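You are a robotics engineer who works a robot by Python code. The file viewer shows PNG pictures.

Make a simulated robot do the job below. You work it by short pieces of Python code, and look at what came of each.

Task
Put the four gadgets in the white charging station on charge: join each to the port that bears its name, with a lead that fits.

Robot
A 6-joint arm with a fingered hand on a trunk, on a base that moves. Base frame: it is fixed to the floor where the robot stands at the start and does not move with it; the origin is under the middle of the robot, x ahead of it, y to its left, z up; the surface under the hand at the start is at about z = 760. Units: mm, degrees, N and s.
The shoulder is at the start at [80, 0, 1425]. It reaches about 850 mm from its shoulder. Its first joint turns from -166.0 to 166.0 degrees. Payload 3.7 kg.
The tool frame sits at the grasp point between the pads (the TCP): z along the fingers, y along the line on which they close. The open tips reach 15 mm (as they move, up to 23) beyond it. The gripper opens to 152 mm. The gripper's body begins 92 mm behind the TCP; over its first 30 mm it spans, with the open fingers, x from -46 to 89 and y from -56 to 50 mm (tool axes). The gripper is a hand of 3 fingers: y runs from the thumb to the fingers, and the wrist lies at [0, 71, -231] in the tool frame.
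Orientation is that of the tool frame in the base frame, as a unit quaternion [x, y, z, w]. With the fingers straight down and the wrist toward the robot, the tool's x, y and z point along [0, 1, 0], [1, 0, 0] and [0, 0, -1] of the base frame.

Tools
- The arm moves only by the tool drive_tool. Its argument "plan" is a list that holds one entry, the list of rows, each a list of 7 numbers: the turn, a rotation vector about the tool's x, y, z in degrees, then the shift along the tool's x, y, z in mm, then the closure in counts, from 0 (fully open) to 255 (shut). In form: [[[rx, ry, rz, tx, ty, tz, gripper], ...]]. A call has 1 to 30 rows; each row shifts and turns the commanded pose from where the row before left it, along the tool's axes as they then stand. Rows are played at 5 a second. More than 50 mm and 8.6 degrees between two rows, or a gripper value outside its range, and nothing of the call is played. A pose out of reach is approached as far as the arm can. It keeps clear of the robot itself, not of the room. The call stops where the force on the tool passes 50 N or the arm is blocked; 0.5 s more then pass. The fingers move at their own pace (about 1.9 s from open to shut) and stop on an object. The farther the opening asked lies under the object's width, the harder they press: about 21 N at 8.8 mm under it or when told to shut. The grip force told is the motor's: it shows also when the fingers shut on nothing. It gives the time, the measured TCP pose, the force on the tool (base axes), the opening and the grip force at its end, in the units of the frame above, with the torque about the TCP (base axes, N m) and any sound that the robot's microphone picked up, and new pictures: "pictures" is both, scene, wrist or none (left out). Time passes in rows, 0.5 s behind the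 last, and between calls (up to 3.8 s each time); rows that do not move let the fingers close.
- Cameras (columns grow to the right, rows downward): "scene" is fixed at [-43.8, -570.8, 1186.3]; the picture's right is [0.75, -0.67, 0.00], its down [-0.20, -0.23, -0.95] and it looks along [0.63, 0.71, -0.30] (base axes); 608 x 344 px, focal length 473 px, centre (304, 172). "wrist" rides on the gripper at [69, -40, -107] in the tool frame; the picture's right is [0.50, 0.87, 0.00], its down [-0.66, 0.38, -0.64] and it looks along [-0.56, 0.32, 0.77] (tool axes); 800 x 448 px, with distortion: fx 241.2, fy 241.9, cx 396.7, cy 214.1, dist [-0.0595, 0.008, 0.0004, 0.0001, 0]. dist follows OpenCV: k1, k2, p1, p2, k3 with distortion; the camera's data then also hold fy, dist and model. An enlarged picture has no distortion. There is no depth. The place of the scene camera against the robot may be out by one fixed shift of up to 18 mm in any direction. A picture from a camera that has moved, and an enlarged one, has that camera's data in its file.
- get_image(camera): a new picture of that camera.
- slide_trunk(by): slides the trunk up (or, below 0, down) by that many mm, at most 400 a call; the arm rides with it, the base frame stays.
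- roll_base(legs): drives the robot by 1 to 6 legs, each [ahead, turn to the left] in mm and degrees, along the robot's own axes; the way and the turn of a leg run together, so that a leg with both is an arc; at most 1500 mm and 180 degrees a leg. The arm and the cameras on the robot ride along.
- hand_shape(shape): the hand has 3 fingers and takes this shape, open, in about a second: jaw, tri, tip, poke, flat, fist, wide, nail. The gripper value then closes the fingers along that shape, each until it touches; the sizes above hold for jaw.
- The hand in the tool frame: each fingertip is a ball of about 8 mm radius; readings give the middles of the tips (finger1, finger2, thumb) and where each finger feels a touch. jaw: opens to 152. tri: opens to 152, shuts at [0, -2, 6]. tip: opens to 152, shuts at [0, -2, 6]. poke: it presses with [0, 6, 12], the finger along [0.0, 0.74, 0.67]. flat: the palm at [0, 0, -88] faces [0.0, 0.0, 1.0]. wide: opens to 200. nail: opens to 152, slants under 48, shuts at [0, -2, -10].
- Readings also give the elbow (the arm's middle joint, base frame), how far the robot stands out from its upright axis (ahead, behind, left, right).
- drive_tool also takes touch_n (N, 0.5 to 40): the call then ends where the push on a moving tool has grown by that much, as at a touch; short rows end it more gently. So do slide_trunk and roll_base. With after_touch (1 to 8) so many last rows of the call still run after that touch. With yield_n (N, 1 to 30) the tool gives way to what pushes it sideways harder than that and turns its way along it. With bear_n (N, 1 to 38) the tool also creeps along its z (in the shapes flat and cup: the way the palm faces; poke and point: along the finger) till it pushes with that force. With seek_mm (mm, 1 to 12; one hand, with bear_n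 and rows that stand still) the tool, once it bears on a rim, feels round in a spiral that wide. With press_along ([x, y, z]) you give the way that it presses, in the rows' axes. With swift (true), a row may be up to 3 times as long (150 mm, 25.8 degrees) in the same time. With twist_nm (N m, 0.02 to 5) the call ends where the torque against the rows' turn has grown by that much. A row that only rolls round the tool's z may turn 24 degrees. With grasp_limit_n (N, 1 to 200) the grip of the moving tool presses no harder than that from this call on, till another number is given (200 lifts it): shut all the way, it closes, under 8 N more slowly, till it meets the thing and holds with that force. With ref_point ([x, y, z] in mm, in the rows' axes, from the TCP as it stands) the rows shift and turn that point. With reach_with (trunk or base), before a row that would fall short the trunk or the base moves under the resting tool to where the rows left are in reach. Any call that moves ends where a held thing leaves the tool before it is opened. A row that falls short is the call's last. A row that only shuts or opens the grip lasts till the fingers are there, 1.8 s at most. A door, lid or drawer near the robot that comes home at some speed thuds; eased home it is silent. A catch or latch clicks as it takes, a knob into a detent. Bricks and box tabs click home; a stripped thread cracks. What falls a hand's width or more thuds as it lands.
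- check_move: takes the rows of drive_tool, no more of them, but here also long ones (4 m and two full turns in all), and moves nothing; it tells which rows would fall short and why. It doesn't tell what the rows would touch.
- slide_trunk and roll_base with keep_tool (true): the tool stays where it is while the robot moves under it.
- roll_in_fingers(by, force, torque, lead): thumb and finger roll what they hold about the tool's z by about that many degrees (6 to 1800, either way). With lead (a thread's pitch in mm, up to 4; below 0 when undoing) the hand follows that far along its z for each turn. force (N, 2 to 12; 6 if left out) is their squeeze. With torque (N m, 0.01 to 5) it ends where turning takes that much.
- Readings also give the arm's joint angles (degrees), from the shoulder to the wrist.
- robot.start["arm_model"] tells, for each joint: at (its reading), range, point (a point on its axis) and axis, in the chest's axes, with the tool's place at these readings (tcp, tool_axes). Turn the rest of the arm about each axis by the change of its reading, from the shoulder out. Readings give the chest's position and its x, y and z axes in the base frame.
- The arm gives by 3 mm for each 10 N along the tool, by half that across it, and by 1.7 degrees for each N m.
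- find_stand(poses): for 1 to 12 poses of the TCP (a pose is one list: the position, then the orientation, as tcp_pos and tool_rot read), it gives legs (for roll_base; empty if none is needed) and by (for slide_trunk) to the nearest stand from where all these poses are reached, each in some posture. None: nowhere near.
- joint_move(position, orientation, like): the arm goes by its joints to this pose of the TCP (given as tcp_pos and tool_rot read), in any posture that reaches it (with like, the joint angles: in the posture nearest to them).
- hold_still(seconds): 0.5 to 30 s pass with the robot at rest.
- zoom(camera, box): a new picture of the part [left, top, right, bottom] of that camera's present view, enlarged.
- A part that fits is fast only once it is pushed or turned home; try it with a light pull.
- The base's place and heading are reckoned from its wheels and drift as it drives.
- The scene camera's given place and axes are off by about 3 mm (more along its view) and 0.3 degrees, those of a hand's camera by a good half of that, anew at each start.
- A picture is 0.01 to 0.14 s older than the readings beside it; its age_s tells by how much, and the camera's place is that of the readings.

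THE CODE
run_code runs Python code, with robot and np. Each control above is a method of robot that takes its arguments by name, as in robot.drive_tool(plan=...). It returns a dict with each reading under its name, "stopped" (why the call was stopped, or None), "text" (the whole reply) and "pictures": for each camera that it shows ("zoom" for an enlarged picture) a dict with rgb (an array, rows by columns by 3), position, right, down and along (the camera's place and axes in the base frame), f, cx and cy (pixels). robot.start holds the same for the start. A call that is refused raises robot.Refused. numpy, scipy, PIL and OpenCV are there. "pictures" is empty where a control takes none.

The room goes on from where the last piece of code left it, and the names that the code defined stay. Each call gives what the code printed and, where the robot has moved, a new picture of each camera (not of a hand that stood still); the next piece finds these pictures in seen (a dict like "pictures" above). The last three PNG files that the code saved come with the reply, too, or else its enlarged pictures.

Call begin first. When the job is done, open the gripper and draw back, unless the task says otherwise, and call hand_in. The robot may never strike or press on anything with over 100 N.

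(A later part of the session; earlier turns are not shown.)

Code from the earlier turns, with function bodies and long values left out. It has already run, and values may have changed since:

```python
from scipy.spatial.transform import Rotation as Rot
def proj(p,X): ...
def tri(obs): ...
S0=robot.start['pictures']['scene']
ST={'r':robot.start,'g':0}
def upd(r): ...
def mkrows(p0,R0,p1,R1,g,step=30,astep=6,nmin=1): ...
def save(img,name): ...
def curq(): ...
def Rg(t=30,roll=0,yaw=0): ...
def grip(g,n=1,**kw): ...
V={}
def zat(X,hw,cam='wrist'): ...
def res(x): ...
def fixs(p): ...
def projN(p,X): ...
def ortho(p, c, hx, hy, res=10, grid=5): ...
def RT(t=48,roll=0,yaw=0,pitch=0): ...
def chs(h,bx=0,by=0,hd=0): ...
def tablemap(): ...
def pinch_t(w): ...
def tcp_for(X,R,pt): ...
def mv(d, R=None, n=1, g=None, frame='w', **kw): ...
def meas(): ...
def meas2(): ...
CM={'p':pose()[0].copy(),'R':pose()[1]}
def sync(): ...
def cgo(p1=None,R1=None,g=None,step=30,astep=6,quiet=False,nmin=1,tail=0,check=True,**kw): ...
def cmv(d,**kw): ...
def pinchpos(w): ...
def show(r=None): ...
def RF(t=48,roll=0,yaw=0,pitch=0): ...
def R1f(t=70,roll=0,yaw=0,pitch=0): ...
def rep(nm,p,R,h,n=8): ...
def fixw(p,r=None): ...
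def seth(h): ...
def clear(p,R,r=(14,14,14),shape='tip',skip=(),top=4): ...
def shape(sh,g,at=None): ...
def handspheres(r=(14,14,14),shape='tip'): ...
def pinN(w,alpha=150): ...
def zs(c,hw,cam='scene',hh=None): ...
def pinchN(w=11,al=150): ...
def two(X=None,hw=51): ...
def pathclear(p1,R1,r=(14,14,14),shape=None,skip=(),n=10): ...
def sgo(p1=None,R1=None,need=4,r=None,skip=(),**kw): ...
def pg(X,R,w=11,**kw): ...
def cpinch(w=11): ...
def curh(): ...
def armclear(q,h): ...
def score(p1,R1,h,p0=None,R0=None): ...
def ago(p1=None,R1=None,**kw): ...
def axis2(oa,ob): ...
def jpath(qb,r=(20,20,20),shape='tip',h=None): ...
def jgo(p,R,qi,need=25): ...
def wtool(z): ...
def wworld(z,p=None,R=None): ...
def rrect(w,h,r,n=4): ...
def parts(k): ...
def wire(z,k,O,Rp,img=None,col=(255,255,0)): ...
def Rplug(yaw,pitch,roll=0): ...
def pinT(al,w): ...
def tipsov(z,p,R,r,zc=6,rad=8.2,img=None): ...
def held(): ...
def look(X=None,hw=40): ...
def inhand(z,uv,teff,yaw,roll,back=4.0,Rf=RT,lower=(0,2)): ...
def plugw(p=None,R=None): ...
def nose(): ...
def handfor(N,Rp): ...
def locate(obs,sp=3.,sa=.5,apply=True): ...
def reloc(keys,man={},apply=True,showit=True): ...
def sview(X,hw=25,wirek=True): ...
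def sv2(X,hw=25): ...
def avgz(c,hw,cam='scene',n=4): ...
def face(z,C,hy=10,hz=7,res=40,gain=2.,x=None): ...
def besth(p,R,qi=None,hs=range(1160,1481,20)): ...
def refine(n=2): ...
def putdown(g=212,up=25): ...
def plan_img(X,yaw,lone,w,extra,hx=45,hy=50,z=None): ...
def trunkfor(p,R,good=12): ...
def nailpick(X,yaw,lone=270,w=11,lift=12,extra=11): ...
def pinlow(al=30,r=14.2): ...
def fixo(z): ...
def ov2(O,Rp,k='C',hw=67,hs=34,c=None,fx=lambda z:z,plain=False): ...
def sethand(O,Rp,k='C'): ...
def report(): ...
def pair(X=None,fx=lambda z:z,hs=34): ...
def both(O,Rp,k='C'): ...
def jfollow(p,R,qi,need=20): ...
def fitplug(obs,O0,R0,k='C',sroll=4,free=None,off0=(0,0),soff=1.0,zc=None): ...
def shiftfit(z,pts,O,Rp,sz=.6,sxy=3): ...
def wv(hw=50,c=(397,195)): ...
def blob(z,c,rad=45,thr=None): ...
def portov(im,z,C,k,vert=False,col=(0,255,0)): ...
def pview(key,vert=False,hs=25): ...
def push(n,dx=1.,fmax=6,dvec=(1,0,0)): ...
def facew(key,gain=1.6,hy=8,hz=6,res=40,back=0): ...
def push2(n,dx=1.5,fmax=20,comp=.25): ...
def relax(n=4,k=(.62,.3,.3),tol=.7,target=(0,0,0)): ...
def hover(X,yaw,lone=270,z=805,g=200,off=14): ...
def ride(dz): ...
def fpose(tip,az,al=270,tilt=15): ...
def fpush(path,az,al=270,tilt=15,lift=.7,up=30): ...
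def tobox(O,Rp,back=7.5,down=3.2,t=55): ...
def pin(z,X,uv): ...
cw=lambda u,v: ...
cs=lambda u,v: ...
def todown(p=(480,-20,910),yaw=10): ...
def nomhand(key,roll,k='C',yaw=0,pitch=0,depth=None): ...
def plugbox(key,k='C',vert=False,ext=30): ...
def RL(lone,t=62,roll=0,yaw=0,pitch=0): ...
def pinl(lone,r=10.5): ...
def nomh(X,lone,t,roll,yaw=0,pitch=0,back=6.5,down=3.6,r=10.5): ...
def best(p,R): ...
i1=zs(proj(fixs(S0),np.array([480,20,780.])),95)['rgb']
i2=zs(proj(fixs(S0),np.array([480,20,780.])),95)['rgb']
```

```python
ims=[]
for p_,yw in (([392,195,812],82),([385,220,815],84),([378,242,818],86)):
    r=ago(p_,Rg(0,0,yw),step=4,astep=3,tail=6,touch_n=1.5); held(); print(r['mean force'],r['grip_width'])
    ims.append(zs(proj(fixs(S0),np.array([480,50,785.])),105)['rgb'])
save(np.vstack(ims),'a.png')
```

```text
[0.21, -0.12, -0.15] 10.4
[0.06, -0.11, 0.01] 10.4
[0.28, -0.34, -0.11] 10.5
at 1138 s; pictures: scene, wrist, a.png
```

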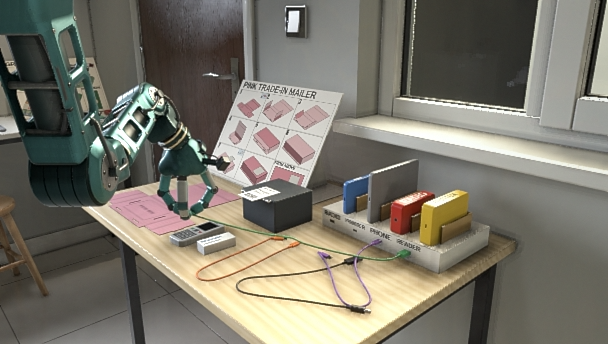

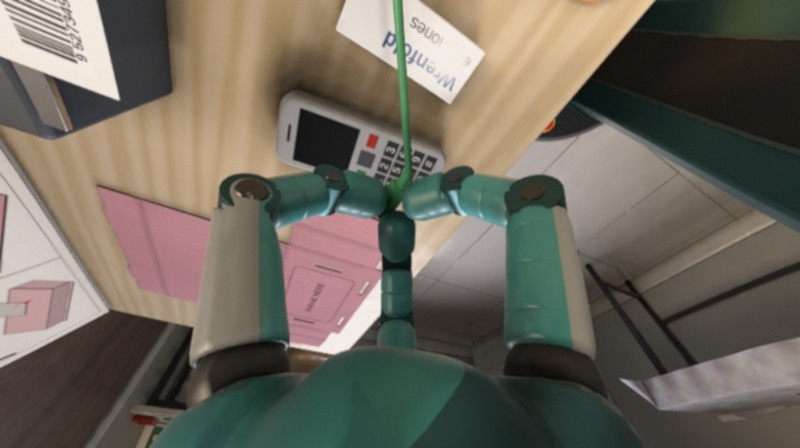

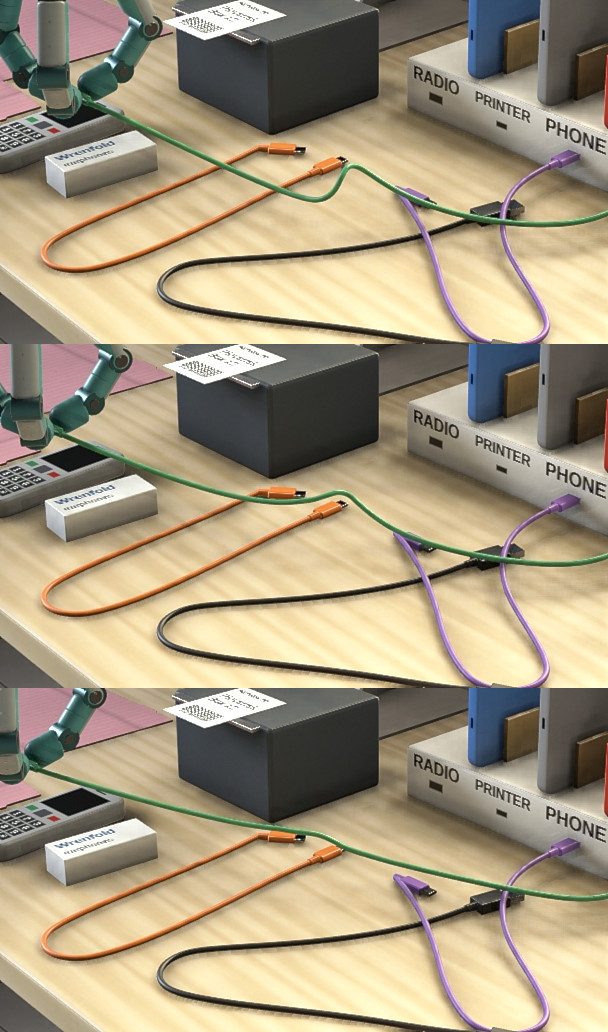

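```python
for p_,yw in (([345,205,808],90),([325,170,803],95),([320,140,795],95)):
    print(p_,besth(np.array(p_,float),Rg(0,0,yw),hs=range(1160,1481,40)),round(np.linalg.norm(np.array(p_)-[604,-114,782])))
print(curh(),curq())
```

```text
[345, 205, 808] (55.7, 1480, [-47.0, 1.0, 75.0, -37.0, -52.0, -116.0]) 412
[325, 170, 803] (47.5, 1480, [-43.0, -6.0, 81.0, -33.0, -46.0, -125.0]) 399
[320, 140, 795] (43.4, 1480, [-38.0, -10.0, 82.0, -32.0, -42.0, -129.0]) 381
1337.6 [ -47.1    6.6  100.6  -30.1  -81.1 -131. ]
at 1138 s; pictures: none, as the robot has not moved
```

```python
ago([374,226,815],Rg(0,0,86),step=4,tail=1); held()
trunkfor([325,170,803],Rg(0,0,90),good=30); held()
ims=[]
for p_,yw in (([340,200,808],88),([322,160,800],90),([325,115,785],90)):
    r=ago(p_,Rg(0,0,yw),step=6,astep=3,tail=4,touch_n=1.5); held(); print(r['mean force'],r['grip_width'])
    ims.append(zs(proj(fixs(S0),np.array([460,30,775.])),115)['rgb'])
save(np.vstack(ims),'a.png')
```

```text
[-0.15, -0.1, -0.01] 10.4
[-0.03, -0.08, -0.15] 10.3
[0.14, 0.12, -0.07] 10.3
at 1149 s; pictures: scene, wrist, a.png
```

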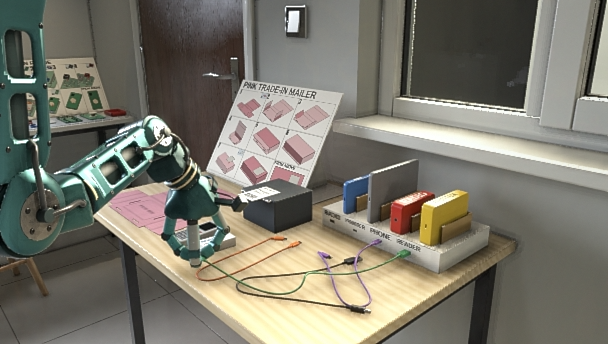

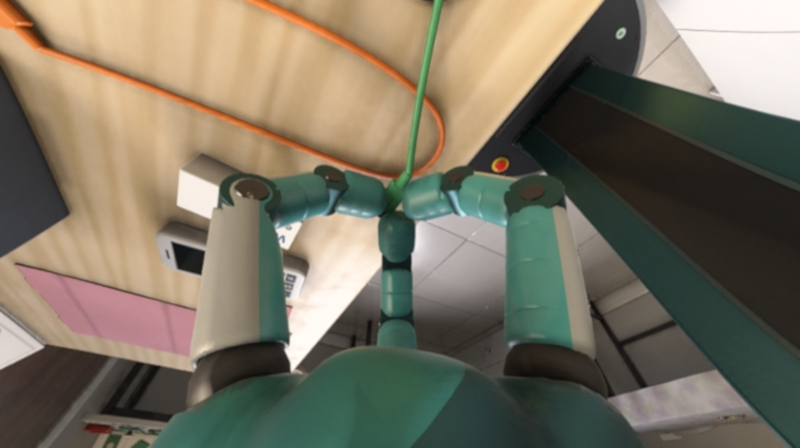

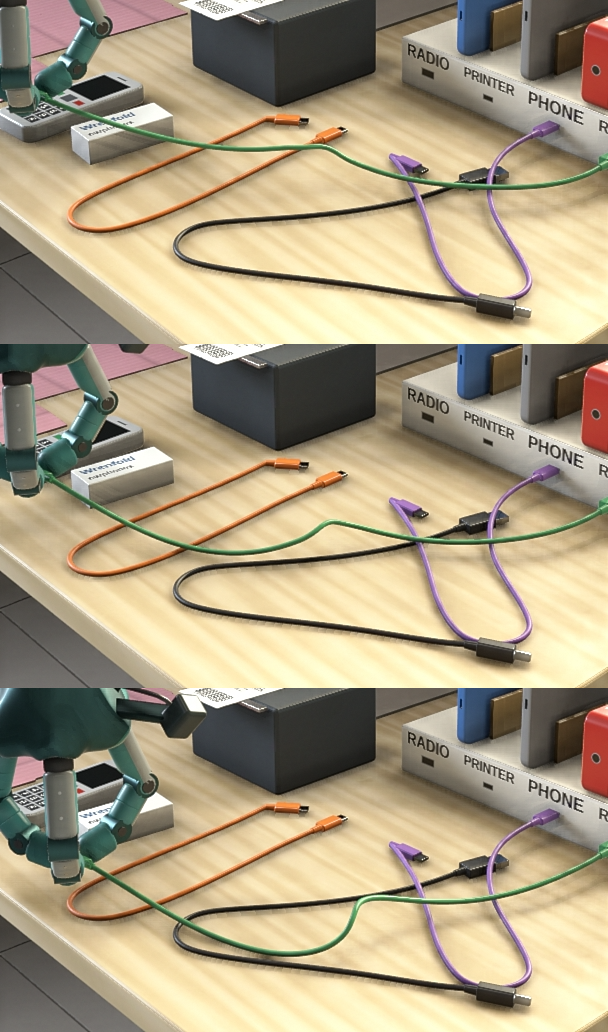

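```python
ago([345,125,796],Rg(0,0,88),step=6,astep=3); held()
r=ago([398,163,796],Rg(0,0,84),step=6,astep=3,tail=5); held(); print(r['mean force'],r['grip_width'])
refine(1)
save(zs(proj(fixs(S0),np.array([470,30,775.])),105)['rgb'],'a.png'); save(pair(hs=22),'b.png')
```

```text
[-0.14, -0.16, -0.11] 10.2
refine [-0.63  0.47 -2.03] [ 0.1   0.4  -0.16]
at 1156 s; pictures: scene, wrist, a.png, b.png
```

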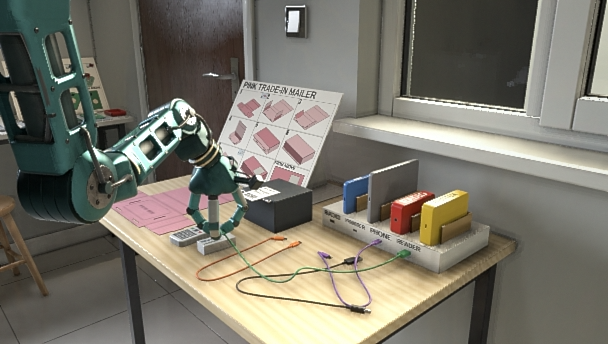

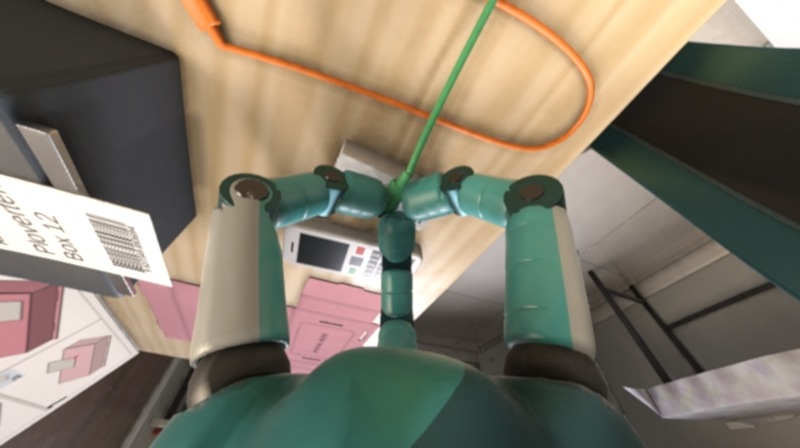

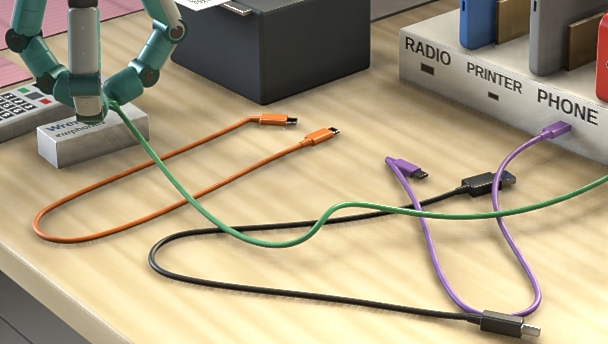

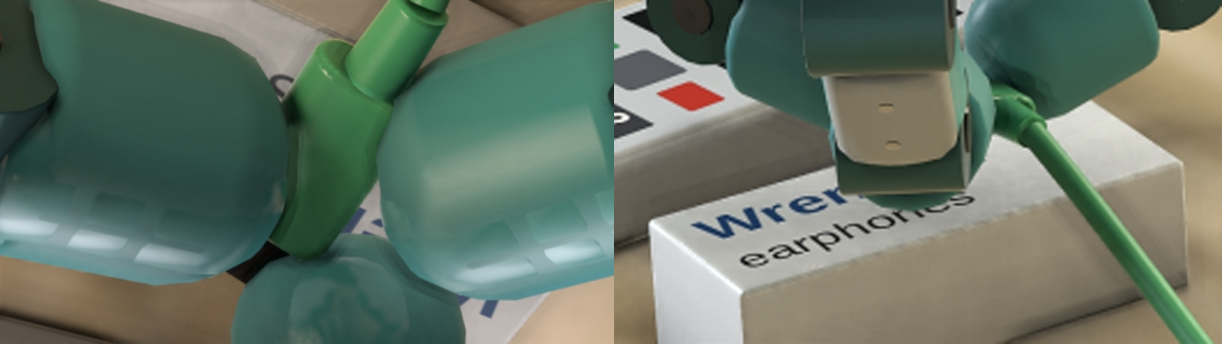

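```python
ago([399,163.3,788],Rg(0,0,70),step=4,astep=3,need=-2,tail=1); held(); refine(1)
cgo([399,163.3,786],quiet=True)
r=cmv([0,0,-10],step=1,touch_n=1.2,quiet=True); show()
save(pair(hs=22),'a.png')
```

```text
refine [0.1  0.9  0.47] [-0.16  0.03  0.21]
z [398.8, 161.8, 779.0] F [-0.8, 0.2, -0.2] w 10.5 gf 4.8 tips [[10.5, 6.3, -11.9], [-8.5, 5.1, -10.4], [0.2, -15.3, -9.8]] touch [[9.8, -0.3, -5.0], [-7.6, -0.2, -5.1], [0.3, -9.5, -3.6]] stopped in row 8: the force on the tool changed by as much as was asked; the commanded pose now lies on the row's line, as far along as the tool got
at 1163 s; pictures: scene, wrist, a.png
```

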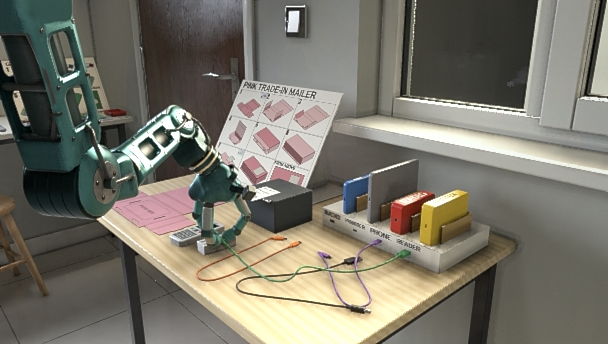

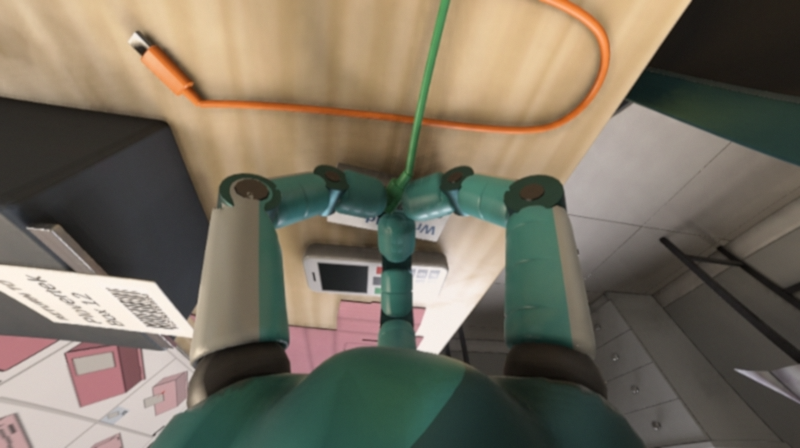

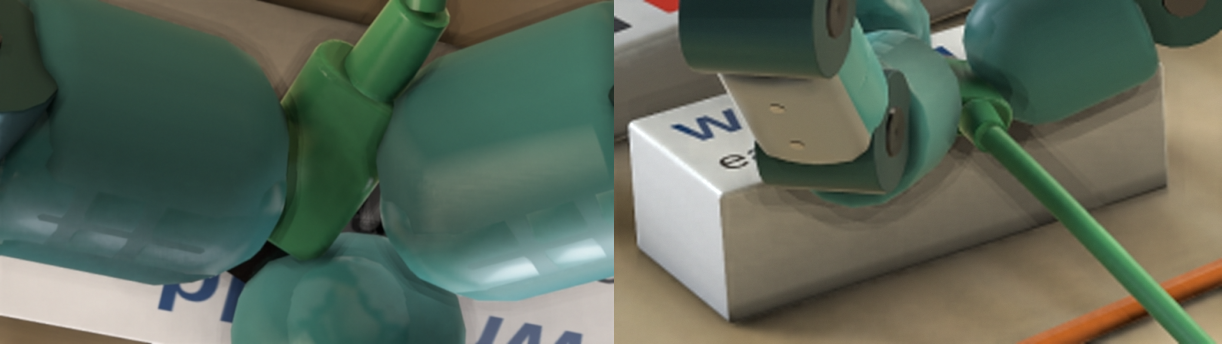

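```python
cmv([0,1.2,0.3],quiet=True,tail=1); cmv([0,0,-.5],quiet=True,tail=1)
grip(226,3,grasp_limit_n=200); show(); i1=pair(hs=22)
grip(214,3); i2=pair(hs=22)
save(np.vstack([i1,i2]),'a.png')
```

```text
z [398.7, 162.7, 779.9] F [-0.15, 0.06, 0.38] w 17.2 gf 0.1 tips [[13.5, 7.8, -10.4], [-13.8, 7.6, -10.5], [0.1, -16.8, -9.9]] touch None
at 1167 s; pictures: scene, wrist, a.png
```

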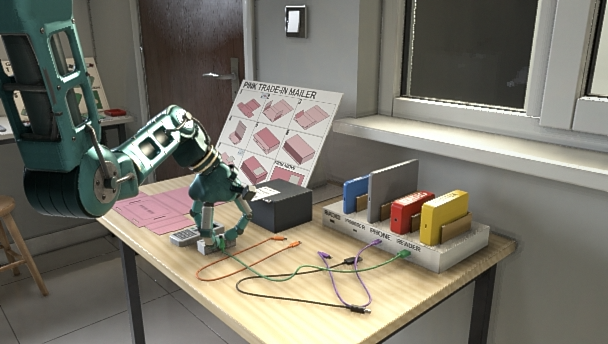

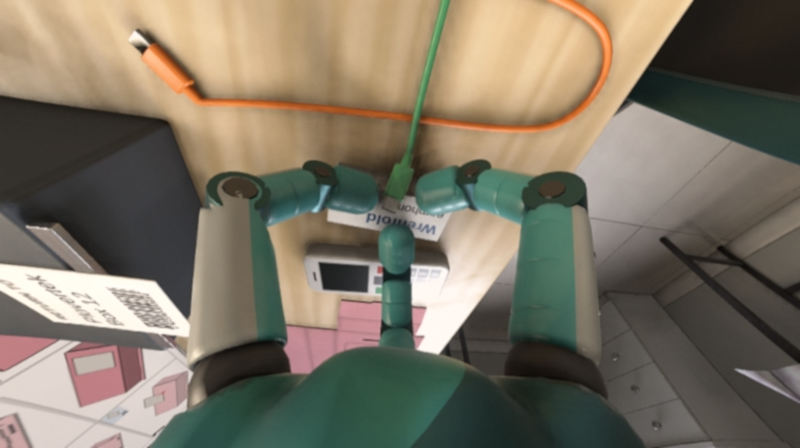

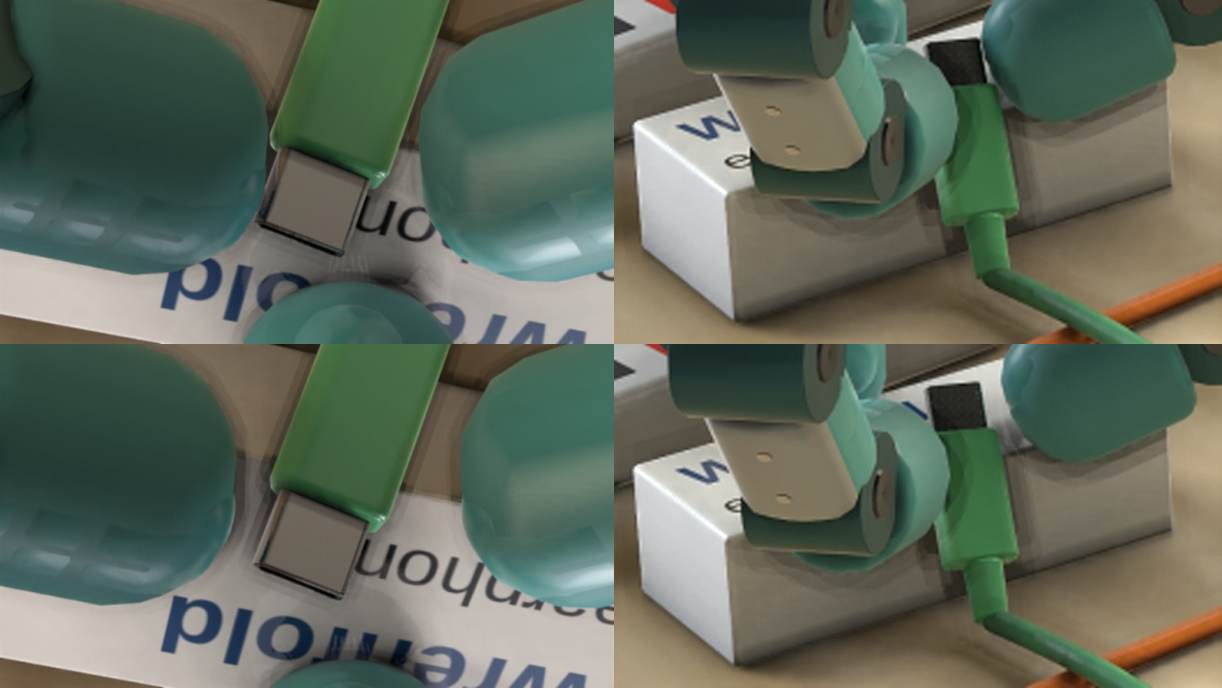

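```python
cmv([0,-3,1],quiet=True,tail=1)
grip(245,5,grasp_limit_n=3); show(); i1=pair(hs=22)
cmv([3,-14,4],step=3,quiet=True,tail=2); show(); i2=pair(hs=22)
save(np.vstack([i1,i2]),'a.png')
```

```text
z [398.5, 160.0, 781.4] F [0.17, -0.31, 0.34] w 7.6 gf 2.9 tips [[10.7, 6.0, -11.2], [-10.3, 5.9, -10.8], [0.2, -10.9, -9.8]] touch [[5.4, 3.6, -3.2], [-2.8, 4.1, -8.6], [1.0, -5.0, -2.5]] 
z [402.1, 147.7, 783.3] F [-0.18, 0.09, 0.54] w 6.7 gf 2.1 tips [[8.8, 5.1, -11.4], [-8.7, 5.7, -11.3], [0.5, -10.7, -10.8]] touch [[2.4, 5.4, -3.7], [-2.6, 2.1, -11.3], [-3.0, -2.2, -10.3]]
at 1171 s; pictures: scene, wrist, a.png
```

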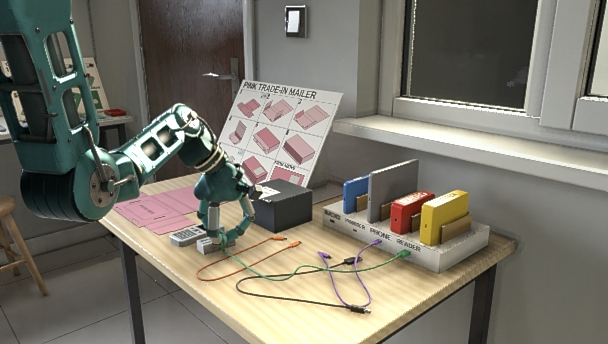

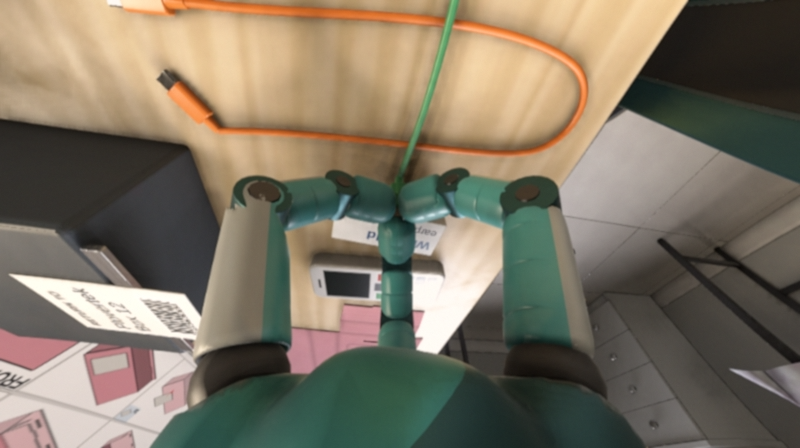

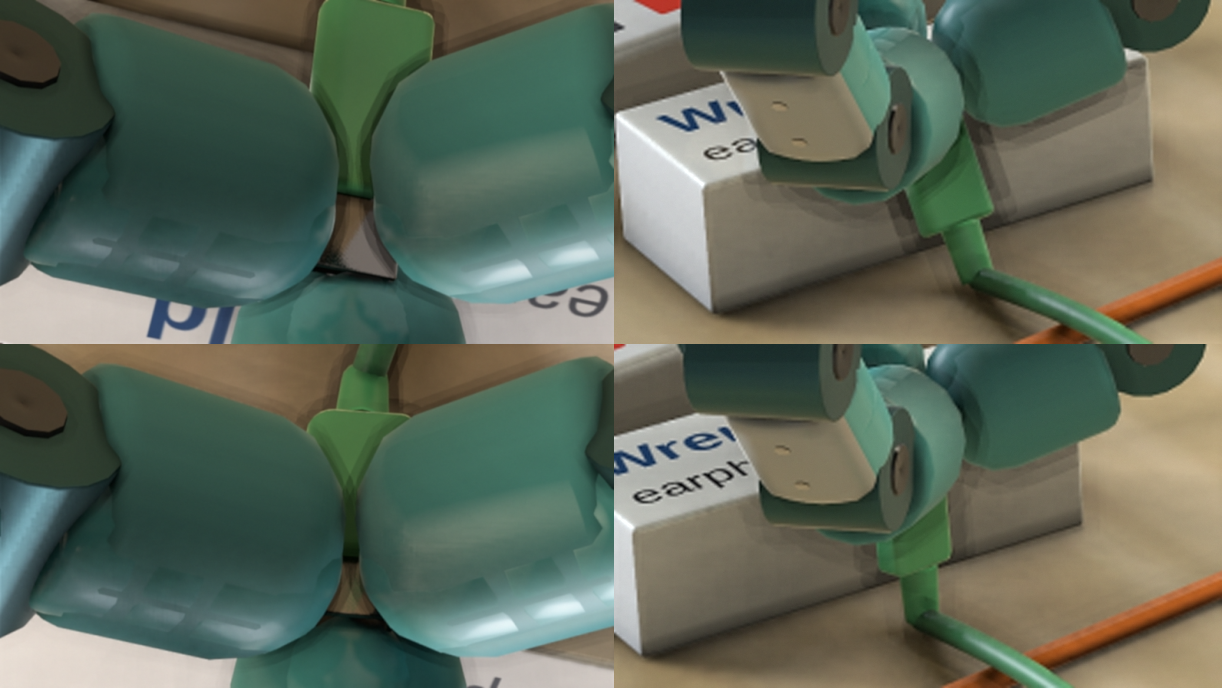

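```python
ago([395,135,788],step=5,need=2); show()
ago([335,130,788],Rg(0,0,70),step=6,tail=1); show()
sgo([333,142,778],step=3,need=2); sgo([331,152,766],step=2,need=1,touch_n=2,tail=1); show()
save(pair(hs=26),'a.png')
```

```text
z [393.0, 136.5, 788.5] F [0.1, 0.3, 0.3] w 6.0 gf 0.7 tips [[8.8, 5.1, -11.4], [-8.7, 5.7, -11.3], [-0.7, -9.9, -10.0]] touch [None, [-3.1, 0.4, -8.5], [-3.4, -3.5, -8.6]] 
z [380.5, 133.8, 788.9] F [0.3, -0.1, 0.0] w 6.1 gf 0.0 tips [[10.2, 5.4, -10.0], [-8.7, 5.1, -10.0], [0.1, -11.3, -10.2]] touch None stopped in row 5: the held thing left the tool; the commanded pose is now the measured one
z [330.8, 152.8, 764.9] F [-0.9, 0.3, -0.6] w 6.1 gf 0.1 tips [[10.2, 5.4, -10.0], [-8.7, 5.1, -10.0], [0.1, -11.3, -10.2]] touch None
at 1179 s; pictures: scene, wrist, a.png
```

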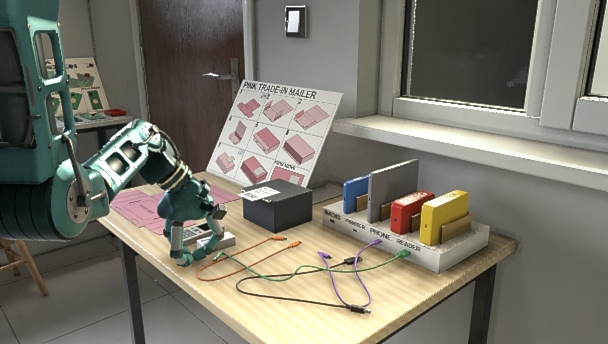

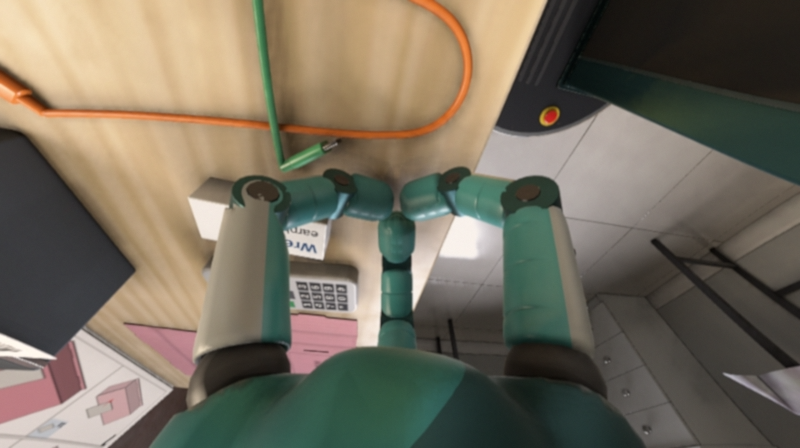

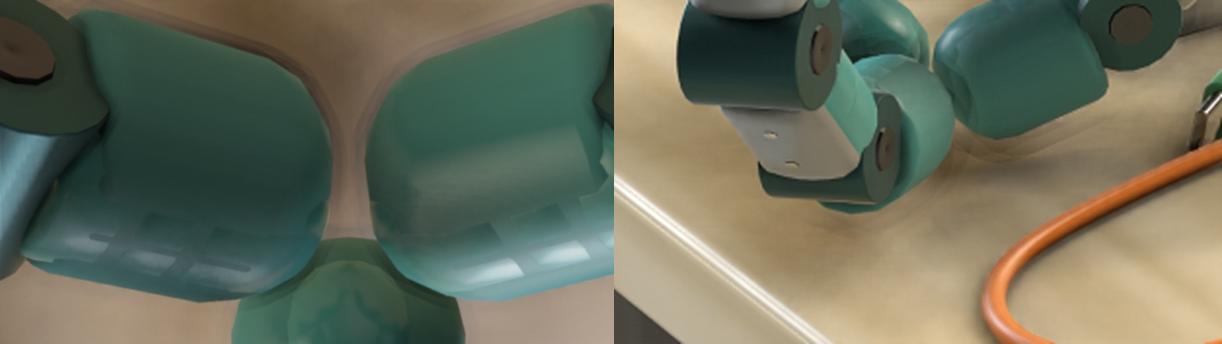

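```python
cmv([0,0,25],step=8,quiet=True); 
ago([375,125,815],Rg(0,0,70),step=12,tail=1,g=200); refine(1)
z=wworld(zat([375,125,763],130)); V['m']=z
save(ortho(z,[375,120,763.5],50,55,res=8),'a.png'); save(zs(proj(fixs(S0),np.array([375,125,765.])),30)['rgb'],'b.png'); print(ST['r']['elbow'])
```

```text
refine [-0.1   0.1   1.33] [-0.15  0.08  0.21]
[92.0, 6.3, 996.5]
at 1182 s; pictures: scene, wrist, a.png, b.png
```

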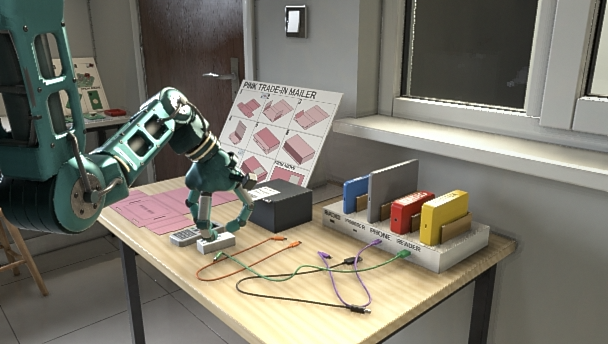

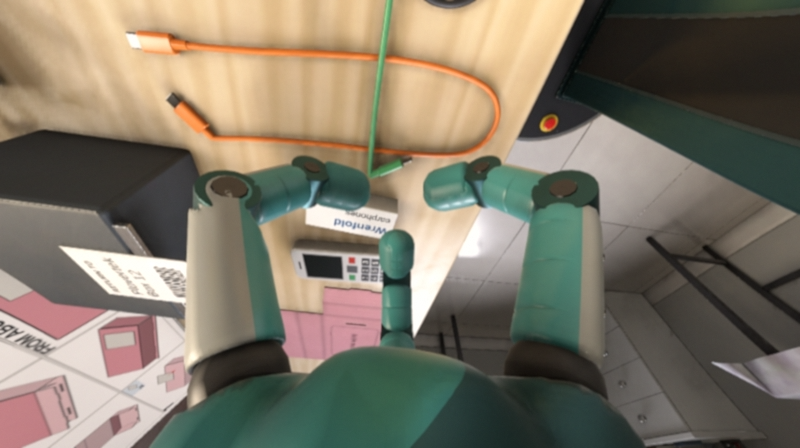

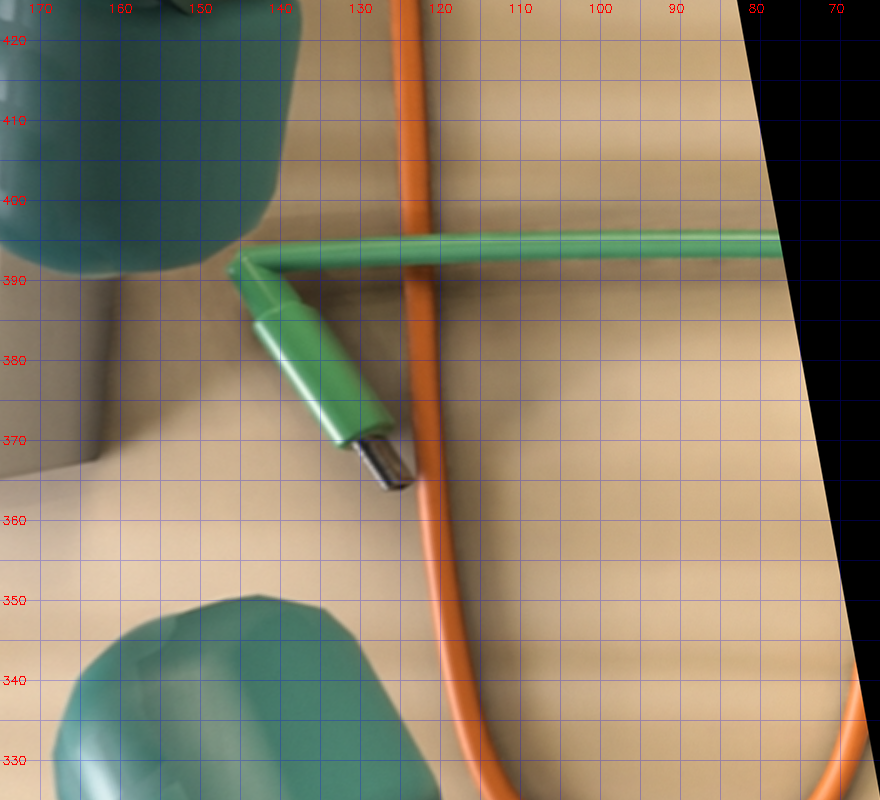

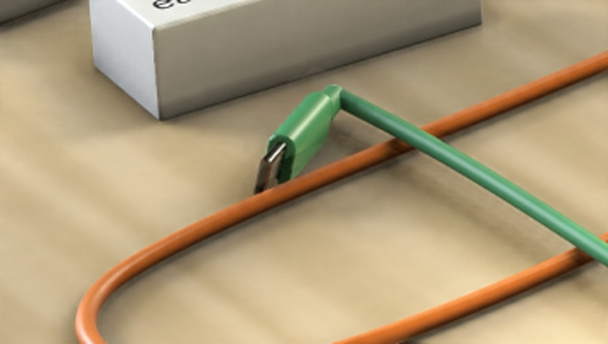

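```python
X=[394.5,93]
hover(X,30)
z=wworld(zat([390,105,763],130)); V['m']=z
im=plan_img(X,30,30,3.3,14,hx=45,hy=55,z=z); save(im,'a.png')
R=Rg(0,0,30); print(clear(np.array([397,93,758.]),R,(16,16,16),'nail',skip=('table',)))
```

```text
refine [-1.53  0.29 -1.2 ] [ 0.14 -0.08 -0.06]
[(10.4, 'ear', 'f21'), (12.6, 'ear', 'f22'), (25.8, 'ear', 'f20'), (52.1, 'phone', 'f22')]
at 1185 s; pictures: scene, wrist, a.png
```

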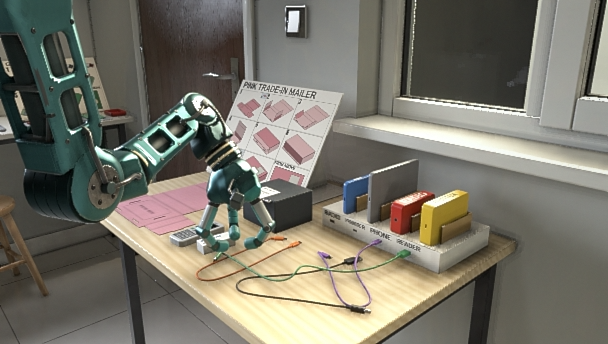

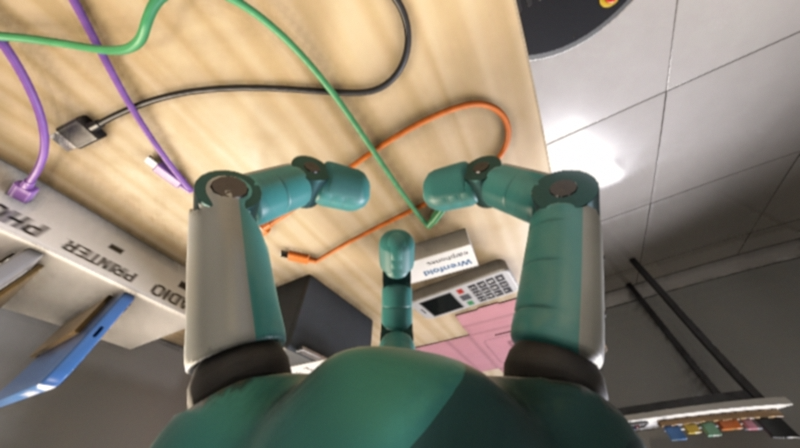

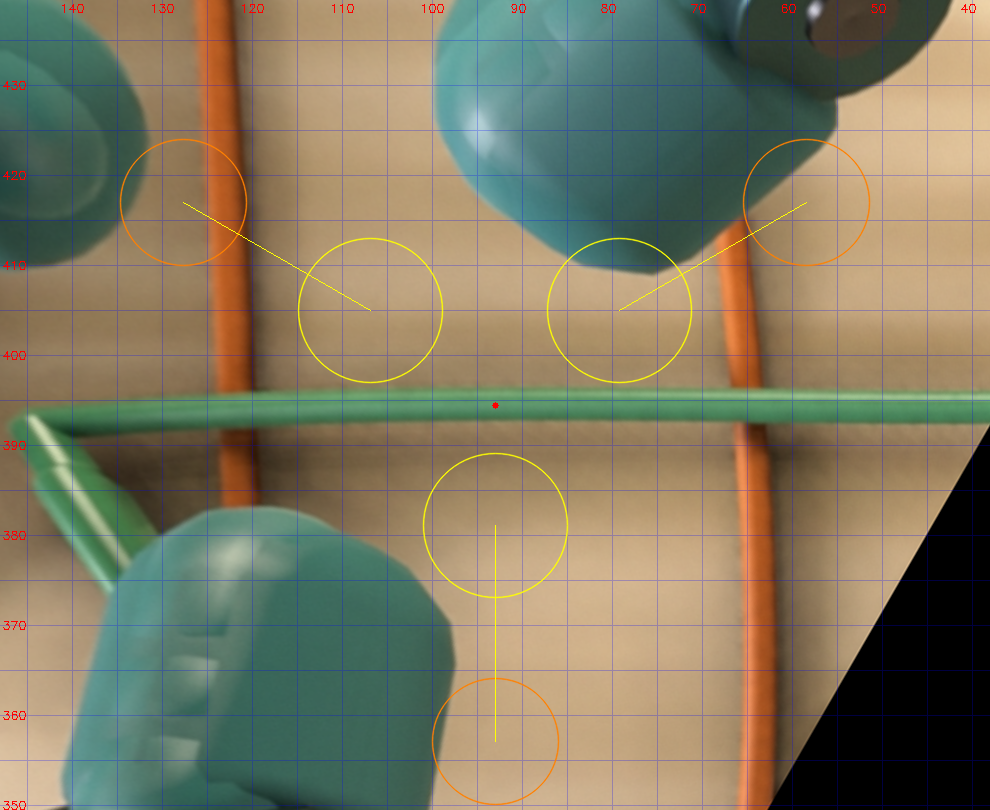

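```python
ok=nailpick([394.6,93],30,30,3.3,lift=10,extra=14); print(ok)
```

```text
z [398.8, 93.0, 759.0] F [-0.5, -0.3, 0.5] w 16.9 gf 0.0 tips [[15.4, 8.7, -9.7], [-14.4, 8.2, -10.1], [0.8, -16.7, -9.8]] touch [[14.5, 7.4, -2.3], None, None] stopped in row 20: the force on the tool changed by as much as was asked; the commanded pose now lies on the row's line, as far along as the tool got
z [398.7, 93.0, 758.7] F [-0.21, 0.21, 1.86] w 16.9 gf 0.1 tips [[15.1, 7.6, -9.9], [-14.4, 8.2, -10.1], [0.8, -16.7, -9.8]] touch [[15.9, 8.4, -2.6], [-13.9, 8.6, -0.9], [-0.1, -17.5, -2.7]] 
z [398.5, 94.5, 759.5] F [-0.2, 0.32, 4.36] w 0.0 gf 4.9 tips [[8.2, 5.4, -8.0], [-9.3, 4.8, -8.7], [0.0, -9.6, -8.7]] touch [[9.3, 5.1, -0.4], [-7.7, 5.7, 0.5], None] 
z [397.4, 93.6, 767.0] F [-0.38, 0.22, 0.11] w 1.3 gf 5.1 tips [[8.3, 5.0, -9.0], [-7.9, 5.0, -8.2], [-0.3, -9.3, -9.7]] touch None 
False
at 1194 s; pictures: scene, wrist, pick.png
```

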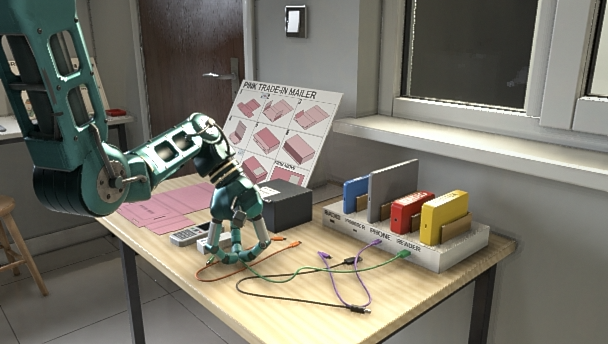

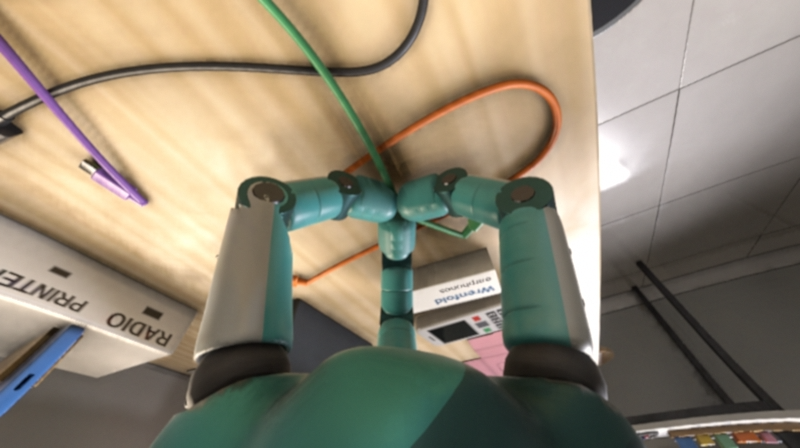

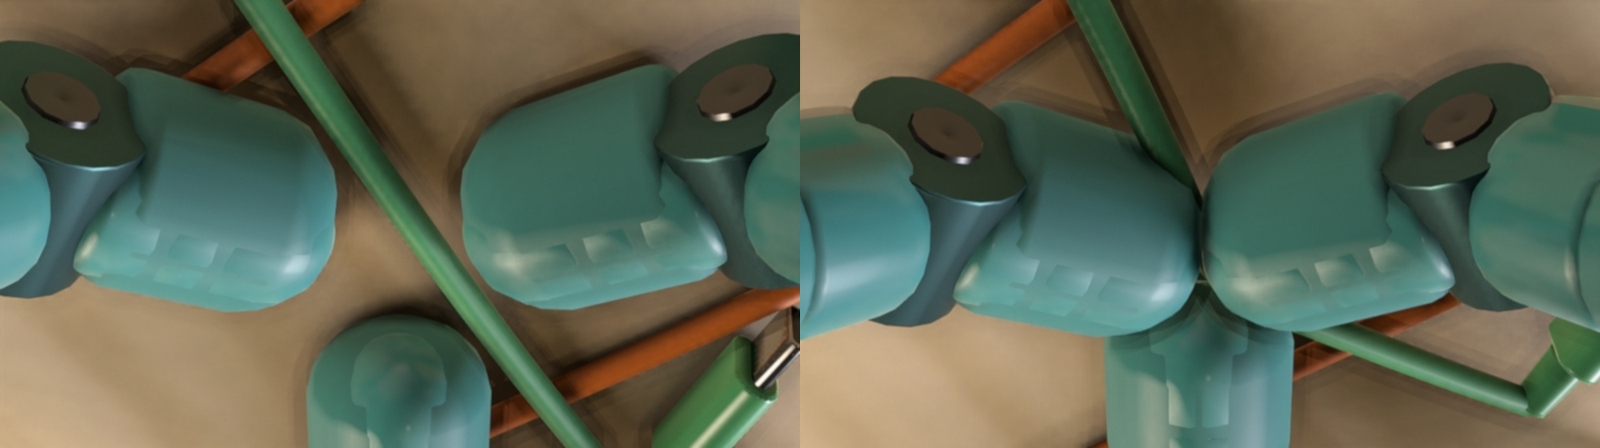

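```python
cmv([0,-3,12],step=4,quiet=True,tail=2); show()
save(zs(proj(fixs(S0),np.array([390,100,772.])),45)['rgb'],'a.png')
```

```text
z [397.7, 91.1, 778.4] F [0.11, 0.01, -0.26] w 1.2 gf 5.1 tips [[7.6, 4.4, -9.1], [-7.9, 5.0, -8.2], [-0.3, -9.3, -9.7]] touch None
at 1196 s; pictures: scene, wrist, a.png
```

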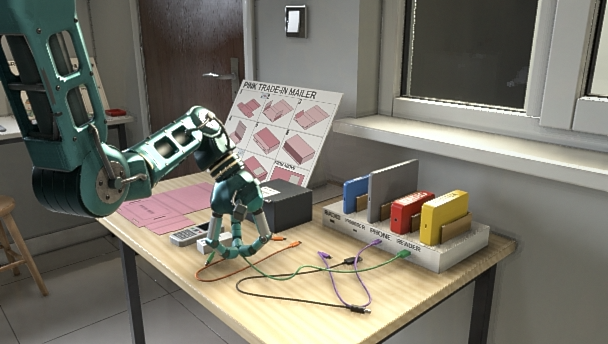

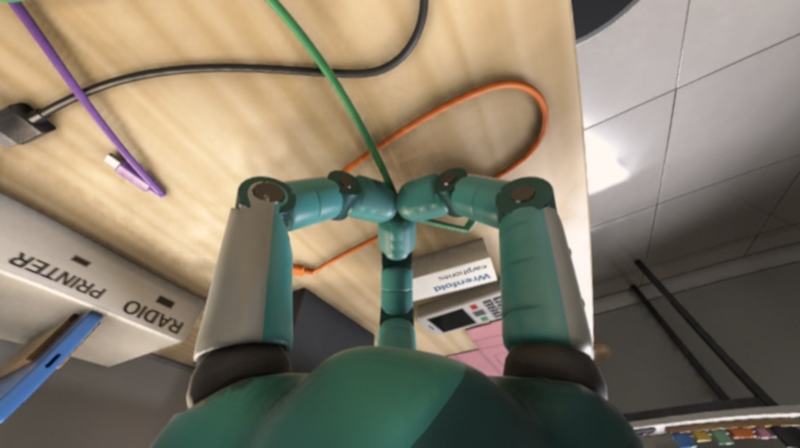

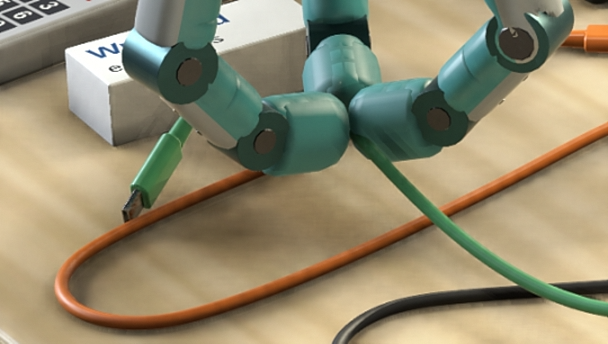

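```python
cmv([0,-4,22],step=5,quiet=True,tail=6); show()
save(zs(proj(fixs(S0),np.array([385,110,785.])),45)['rgb'],'a.png'); save(zat([375,125,785],110)['rgb'],'b.png')
print(curq(),curh(),ST['r']['stands out'],ST['r']['elbow'])
def Rhang(az,lone,tilt):
    yaw=az-{270:-90,150:30,30:150}[lone]; e=np.array([np.cos(np.radians(az)),np.sin(np.radians(az)),0])
    return Rot.from_rotvec(np.radians(tilt)*np.cross([0,0,1.],e))*Rg(0,0,yaw)
for X,az in (([268,0,748],180),([268,100,748],180),([268,-120,748],180),([400,-235,748],-90),([500,-235,748],-90)):
    for lone in (270,30,150):
        R=Rhang(az,lone,20); print(X,lone,R.apply([0,0,1]).round(2),best(np.array(X,float),R))
```

```text
z [397.5, 87.4, 801.2] F [-0.04, 0.08, 0.12] w 1.2 gf 5.1 tips [[7.6, 4.4, -9.1], [-7.9, 5.0, -8.2], [-0.3, -9.3, -9.7]] touch None 
[ -27.5    3.6  101.1  -40.4  -99.6 -101.3] 1338.0 [448.0, 268.0, 304.0, 304.0] [128.2, 23.9, 1002.8]
[268, 0, 748] 270 [ 0.34 -0.   -0.94] (32.1, 1480, [-0.0, -13.0, 76.0, 0.0, -83.0, 0.0])
[268, 0, 748] 30 [ 0.34 -0.   -0.94] (46.4, 1480, [-39.0, -20.0, 70.0, -62.0, -63.0, -37.0])
[268, 0, 748] 150 [ 0.34 -0.   -0.94] (46.4, 1480, [39.0, -20.0, 70.0, 62.0, -63.0, 37.0])
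[268, 100, 748] 270 [ 0.34 -0.   -0.94] (33.9, 1480, [-30.0, -9.0, 72.0, 10.0, -81.0, 27.0])
[268, 100, 748] 30 [ 0.34 -0.   -0.94] (33.8, 1480, [-65.0, -8.0, 61.0, -49.0, -81.0, -28.0])
[268, 100, 748] 150 [ 0.34 -0.   -0.94] (44.8, 1480, [-27.0, -21.0, 71.0, 96.0, -14.0, 51.0])
[268, -120, 748] 270 [ 0.34 -0.   -0.94] (34.5, 1480, [34.0, -7.0, 70.0, -11.0, -80.0, -31.0])
[268, -120, 748] 30 [ 0.34 -0.   -0.94] (46.2, 1480, [38.0, -20.0, 70.0, -109.0, -6.0, -44.0])
[268, -120, 748] 150 [ 0.34 -0.   -0.94] (32.3, 1480, [67.0, -5.0, 58.0, 48.0, -83.0, 27.0])
[400, -235, 748] 270 [-0.    0.34 -0.94] (42.6, 1360, [38.0, 20.0, 65.0, -17.0, -72.0, -124.0])
[400, -235, 748] 30 [-0.    0.34 -0.94] (23.7, 1320, [53.0, 26.0, 55.0, 52.0, -91.0, 100.0])
[400, -235, 748] 150 [-0.    0.34 -0.94] (-3.0, 1280, [42.0, 53.0, 10.0, 3.0, -115.0, -19.0])
[500, -235, 748] 270 [-0.    0.34 -0.94] (34.4, 1280, [30.0, 35.0, 55.0, -17.0, -81.0, -119.0])
[500, -235, 748] 30 [-0.    0.34 -0.94] (26.2, 1240, [44.0, 38.0, 51.0, 52.0, -89.0, 111.0])
[500, -235, 748] 150 [-0.    0.34 -0.94] (-31.8, 1200, [36.0, 66.0, 2.0, 9.0, -115.0, -11.0])
at 1198 s; pictures: scene, wrist, a.png, b.png
```

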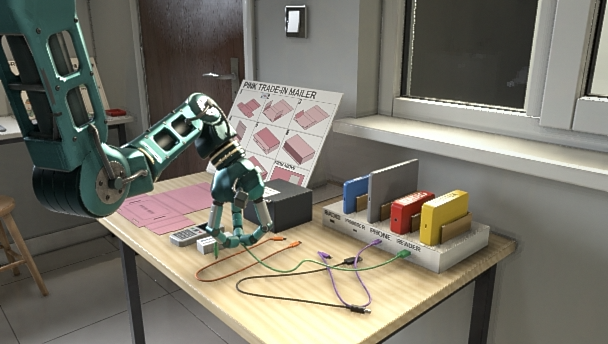

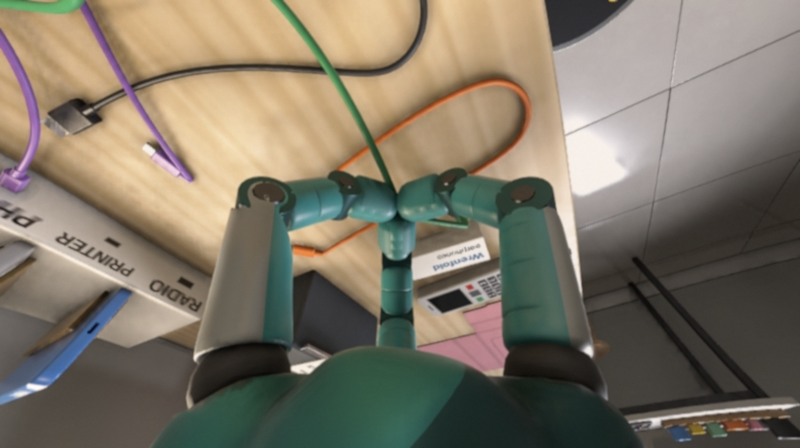

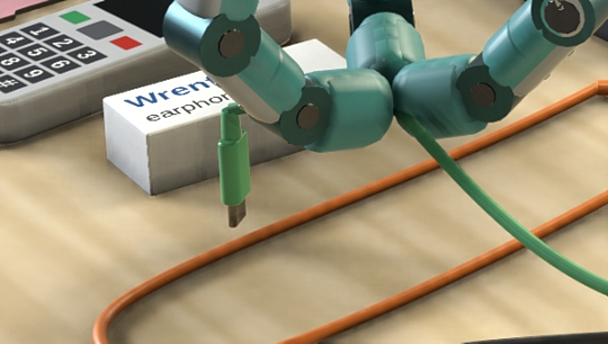

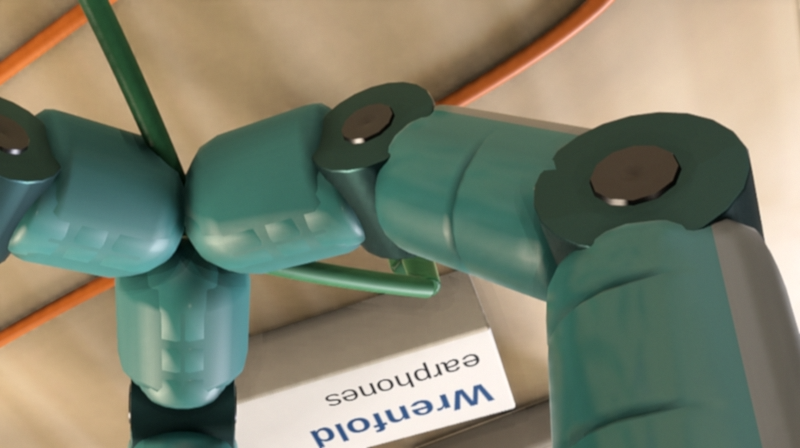

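```python
zs_=fixs(zs(proj(fixs(S0),np.array([385,110,785.])),45)); zw_=wworld(zat([375,125,785],110))
print(tri([(zs_,232,106),(zw_,435,288)]),CM['p'])
def cm(path):
    rows=[];p0,R0=CM['p'],CM['R']
    for p1,R1 in path:
        p1=np.array(p1,float); rows+=mkrows(p0,R0,p1,R1,ST['g'],150,30,1); p0,R0=p1,R1
    r=robot.check_move(plan=[rows]); print(r['text'][:700])
cm([([314,-15,800],Rg(0,0,75)),([314,-15,760],Rg(0,0,75))])
cm([([268,0,800],Rhang(180,30,15)),([268,0,745],Rhang(180,30,15))])
cm([([330,0,850],Rg(0,0,-30)),([268,0,800],Rhang(180,270,15)),([268,0,745],Rhang(180,270,15))])
print(best(np.array([314,-15,760.]),Rg(0,0,75)))
```

```text
(array([371.09, 123.41, 805.06]), array([0.76, 0.76])) [398.5  87.5 803.5]
would fall short: row 2, 3 (row 2: the arm would meet the robot's body; short by 6.0 mm and 2.0 degrees; the last pose is in reach with the trunk moved by 50.0 mm; with reach_with the robot looks for a place from which the rows are in reach)
fingertips at the last pose, as now bent (base frame): [[306.0, -23.0, 767.0], [310.0, -7.0, 767.0], [322.0, -19.0, 768.0]]
would fall short: row 2, 3 (row 2: the arm would meet the robot's body; short by 45.0 mm and 5.0 degrees; another posture of the arm reaches the last pose; with reach_with the robot looks for a place from which the rows are in reach)
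fingertips at the last pose, as now bent (base frame): [[256.0, -1.0, 749.0], [269.0, 7.0, 753.0], [269.0, -9.0, 754.0]]
would fall short: row 1, 2, 3, 4, 5, 6 (row 1: joint 5 at its end (1 is at the shoulder); short by 13.0 mm and 6.0 degrees; the last pose is in reach with the trunk moved by 50.0 mm; with reach_with the robot looks for a place from which the rows are in reach)
fingertips at the last pose, as now bent (base frame): [[270.0, 7.0, 753.0], [269.0, -9.0, 753.0], [256.0, -1.0, 750.0]]
(26.4, 1480, [-1.0, -14.0, 77.0, -24.0, -26.0, -146.0])
at 1198 s; pictures: scene, wrist, 1596_zoom.png, 1598_zoom.png
```

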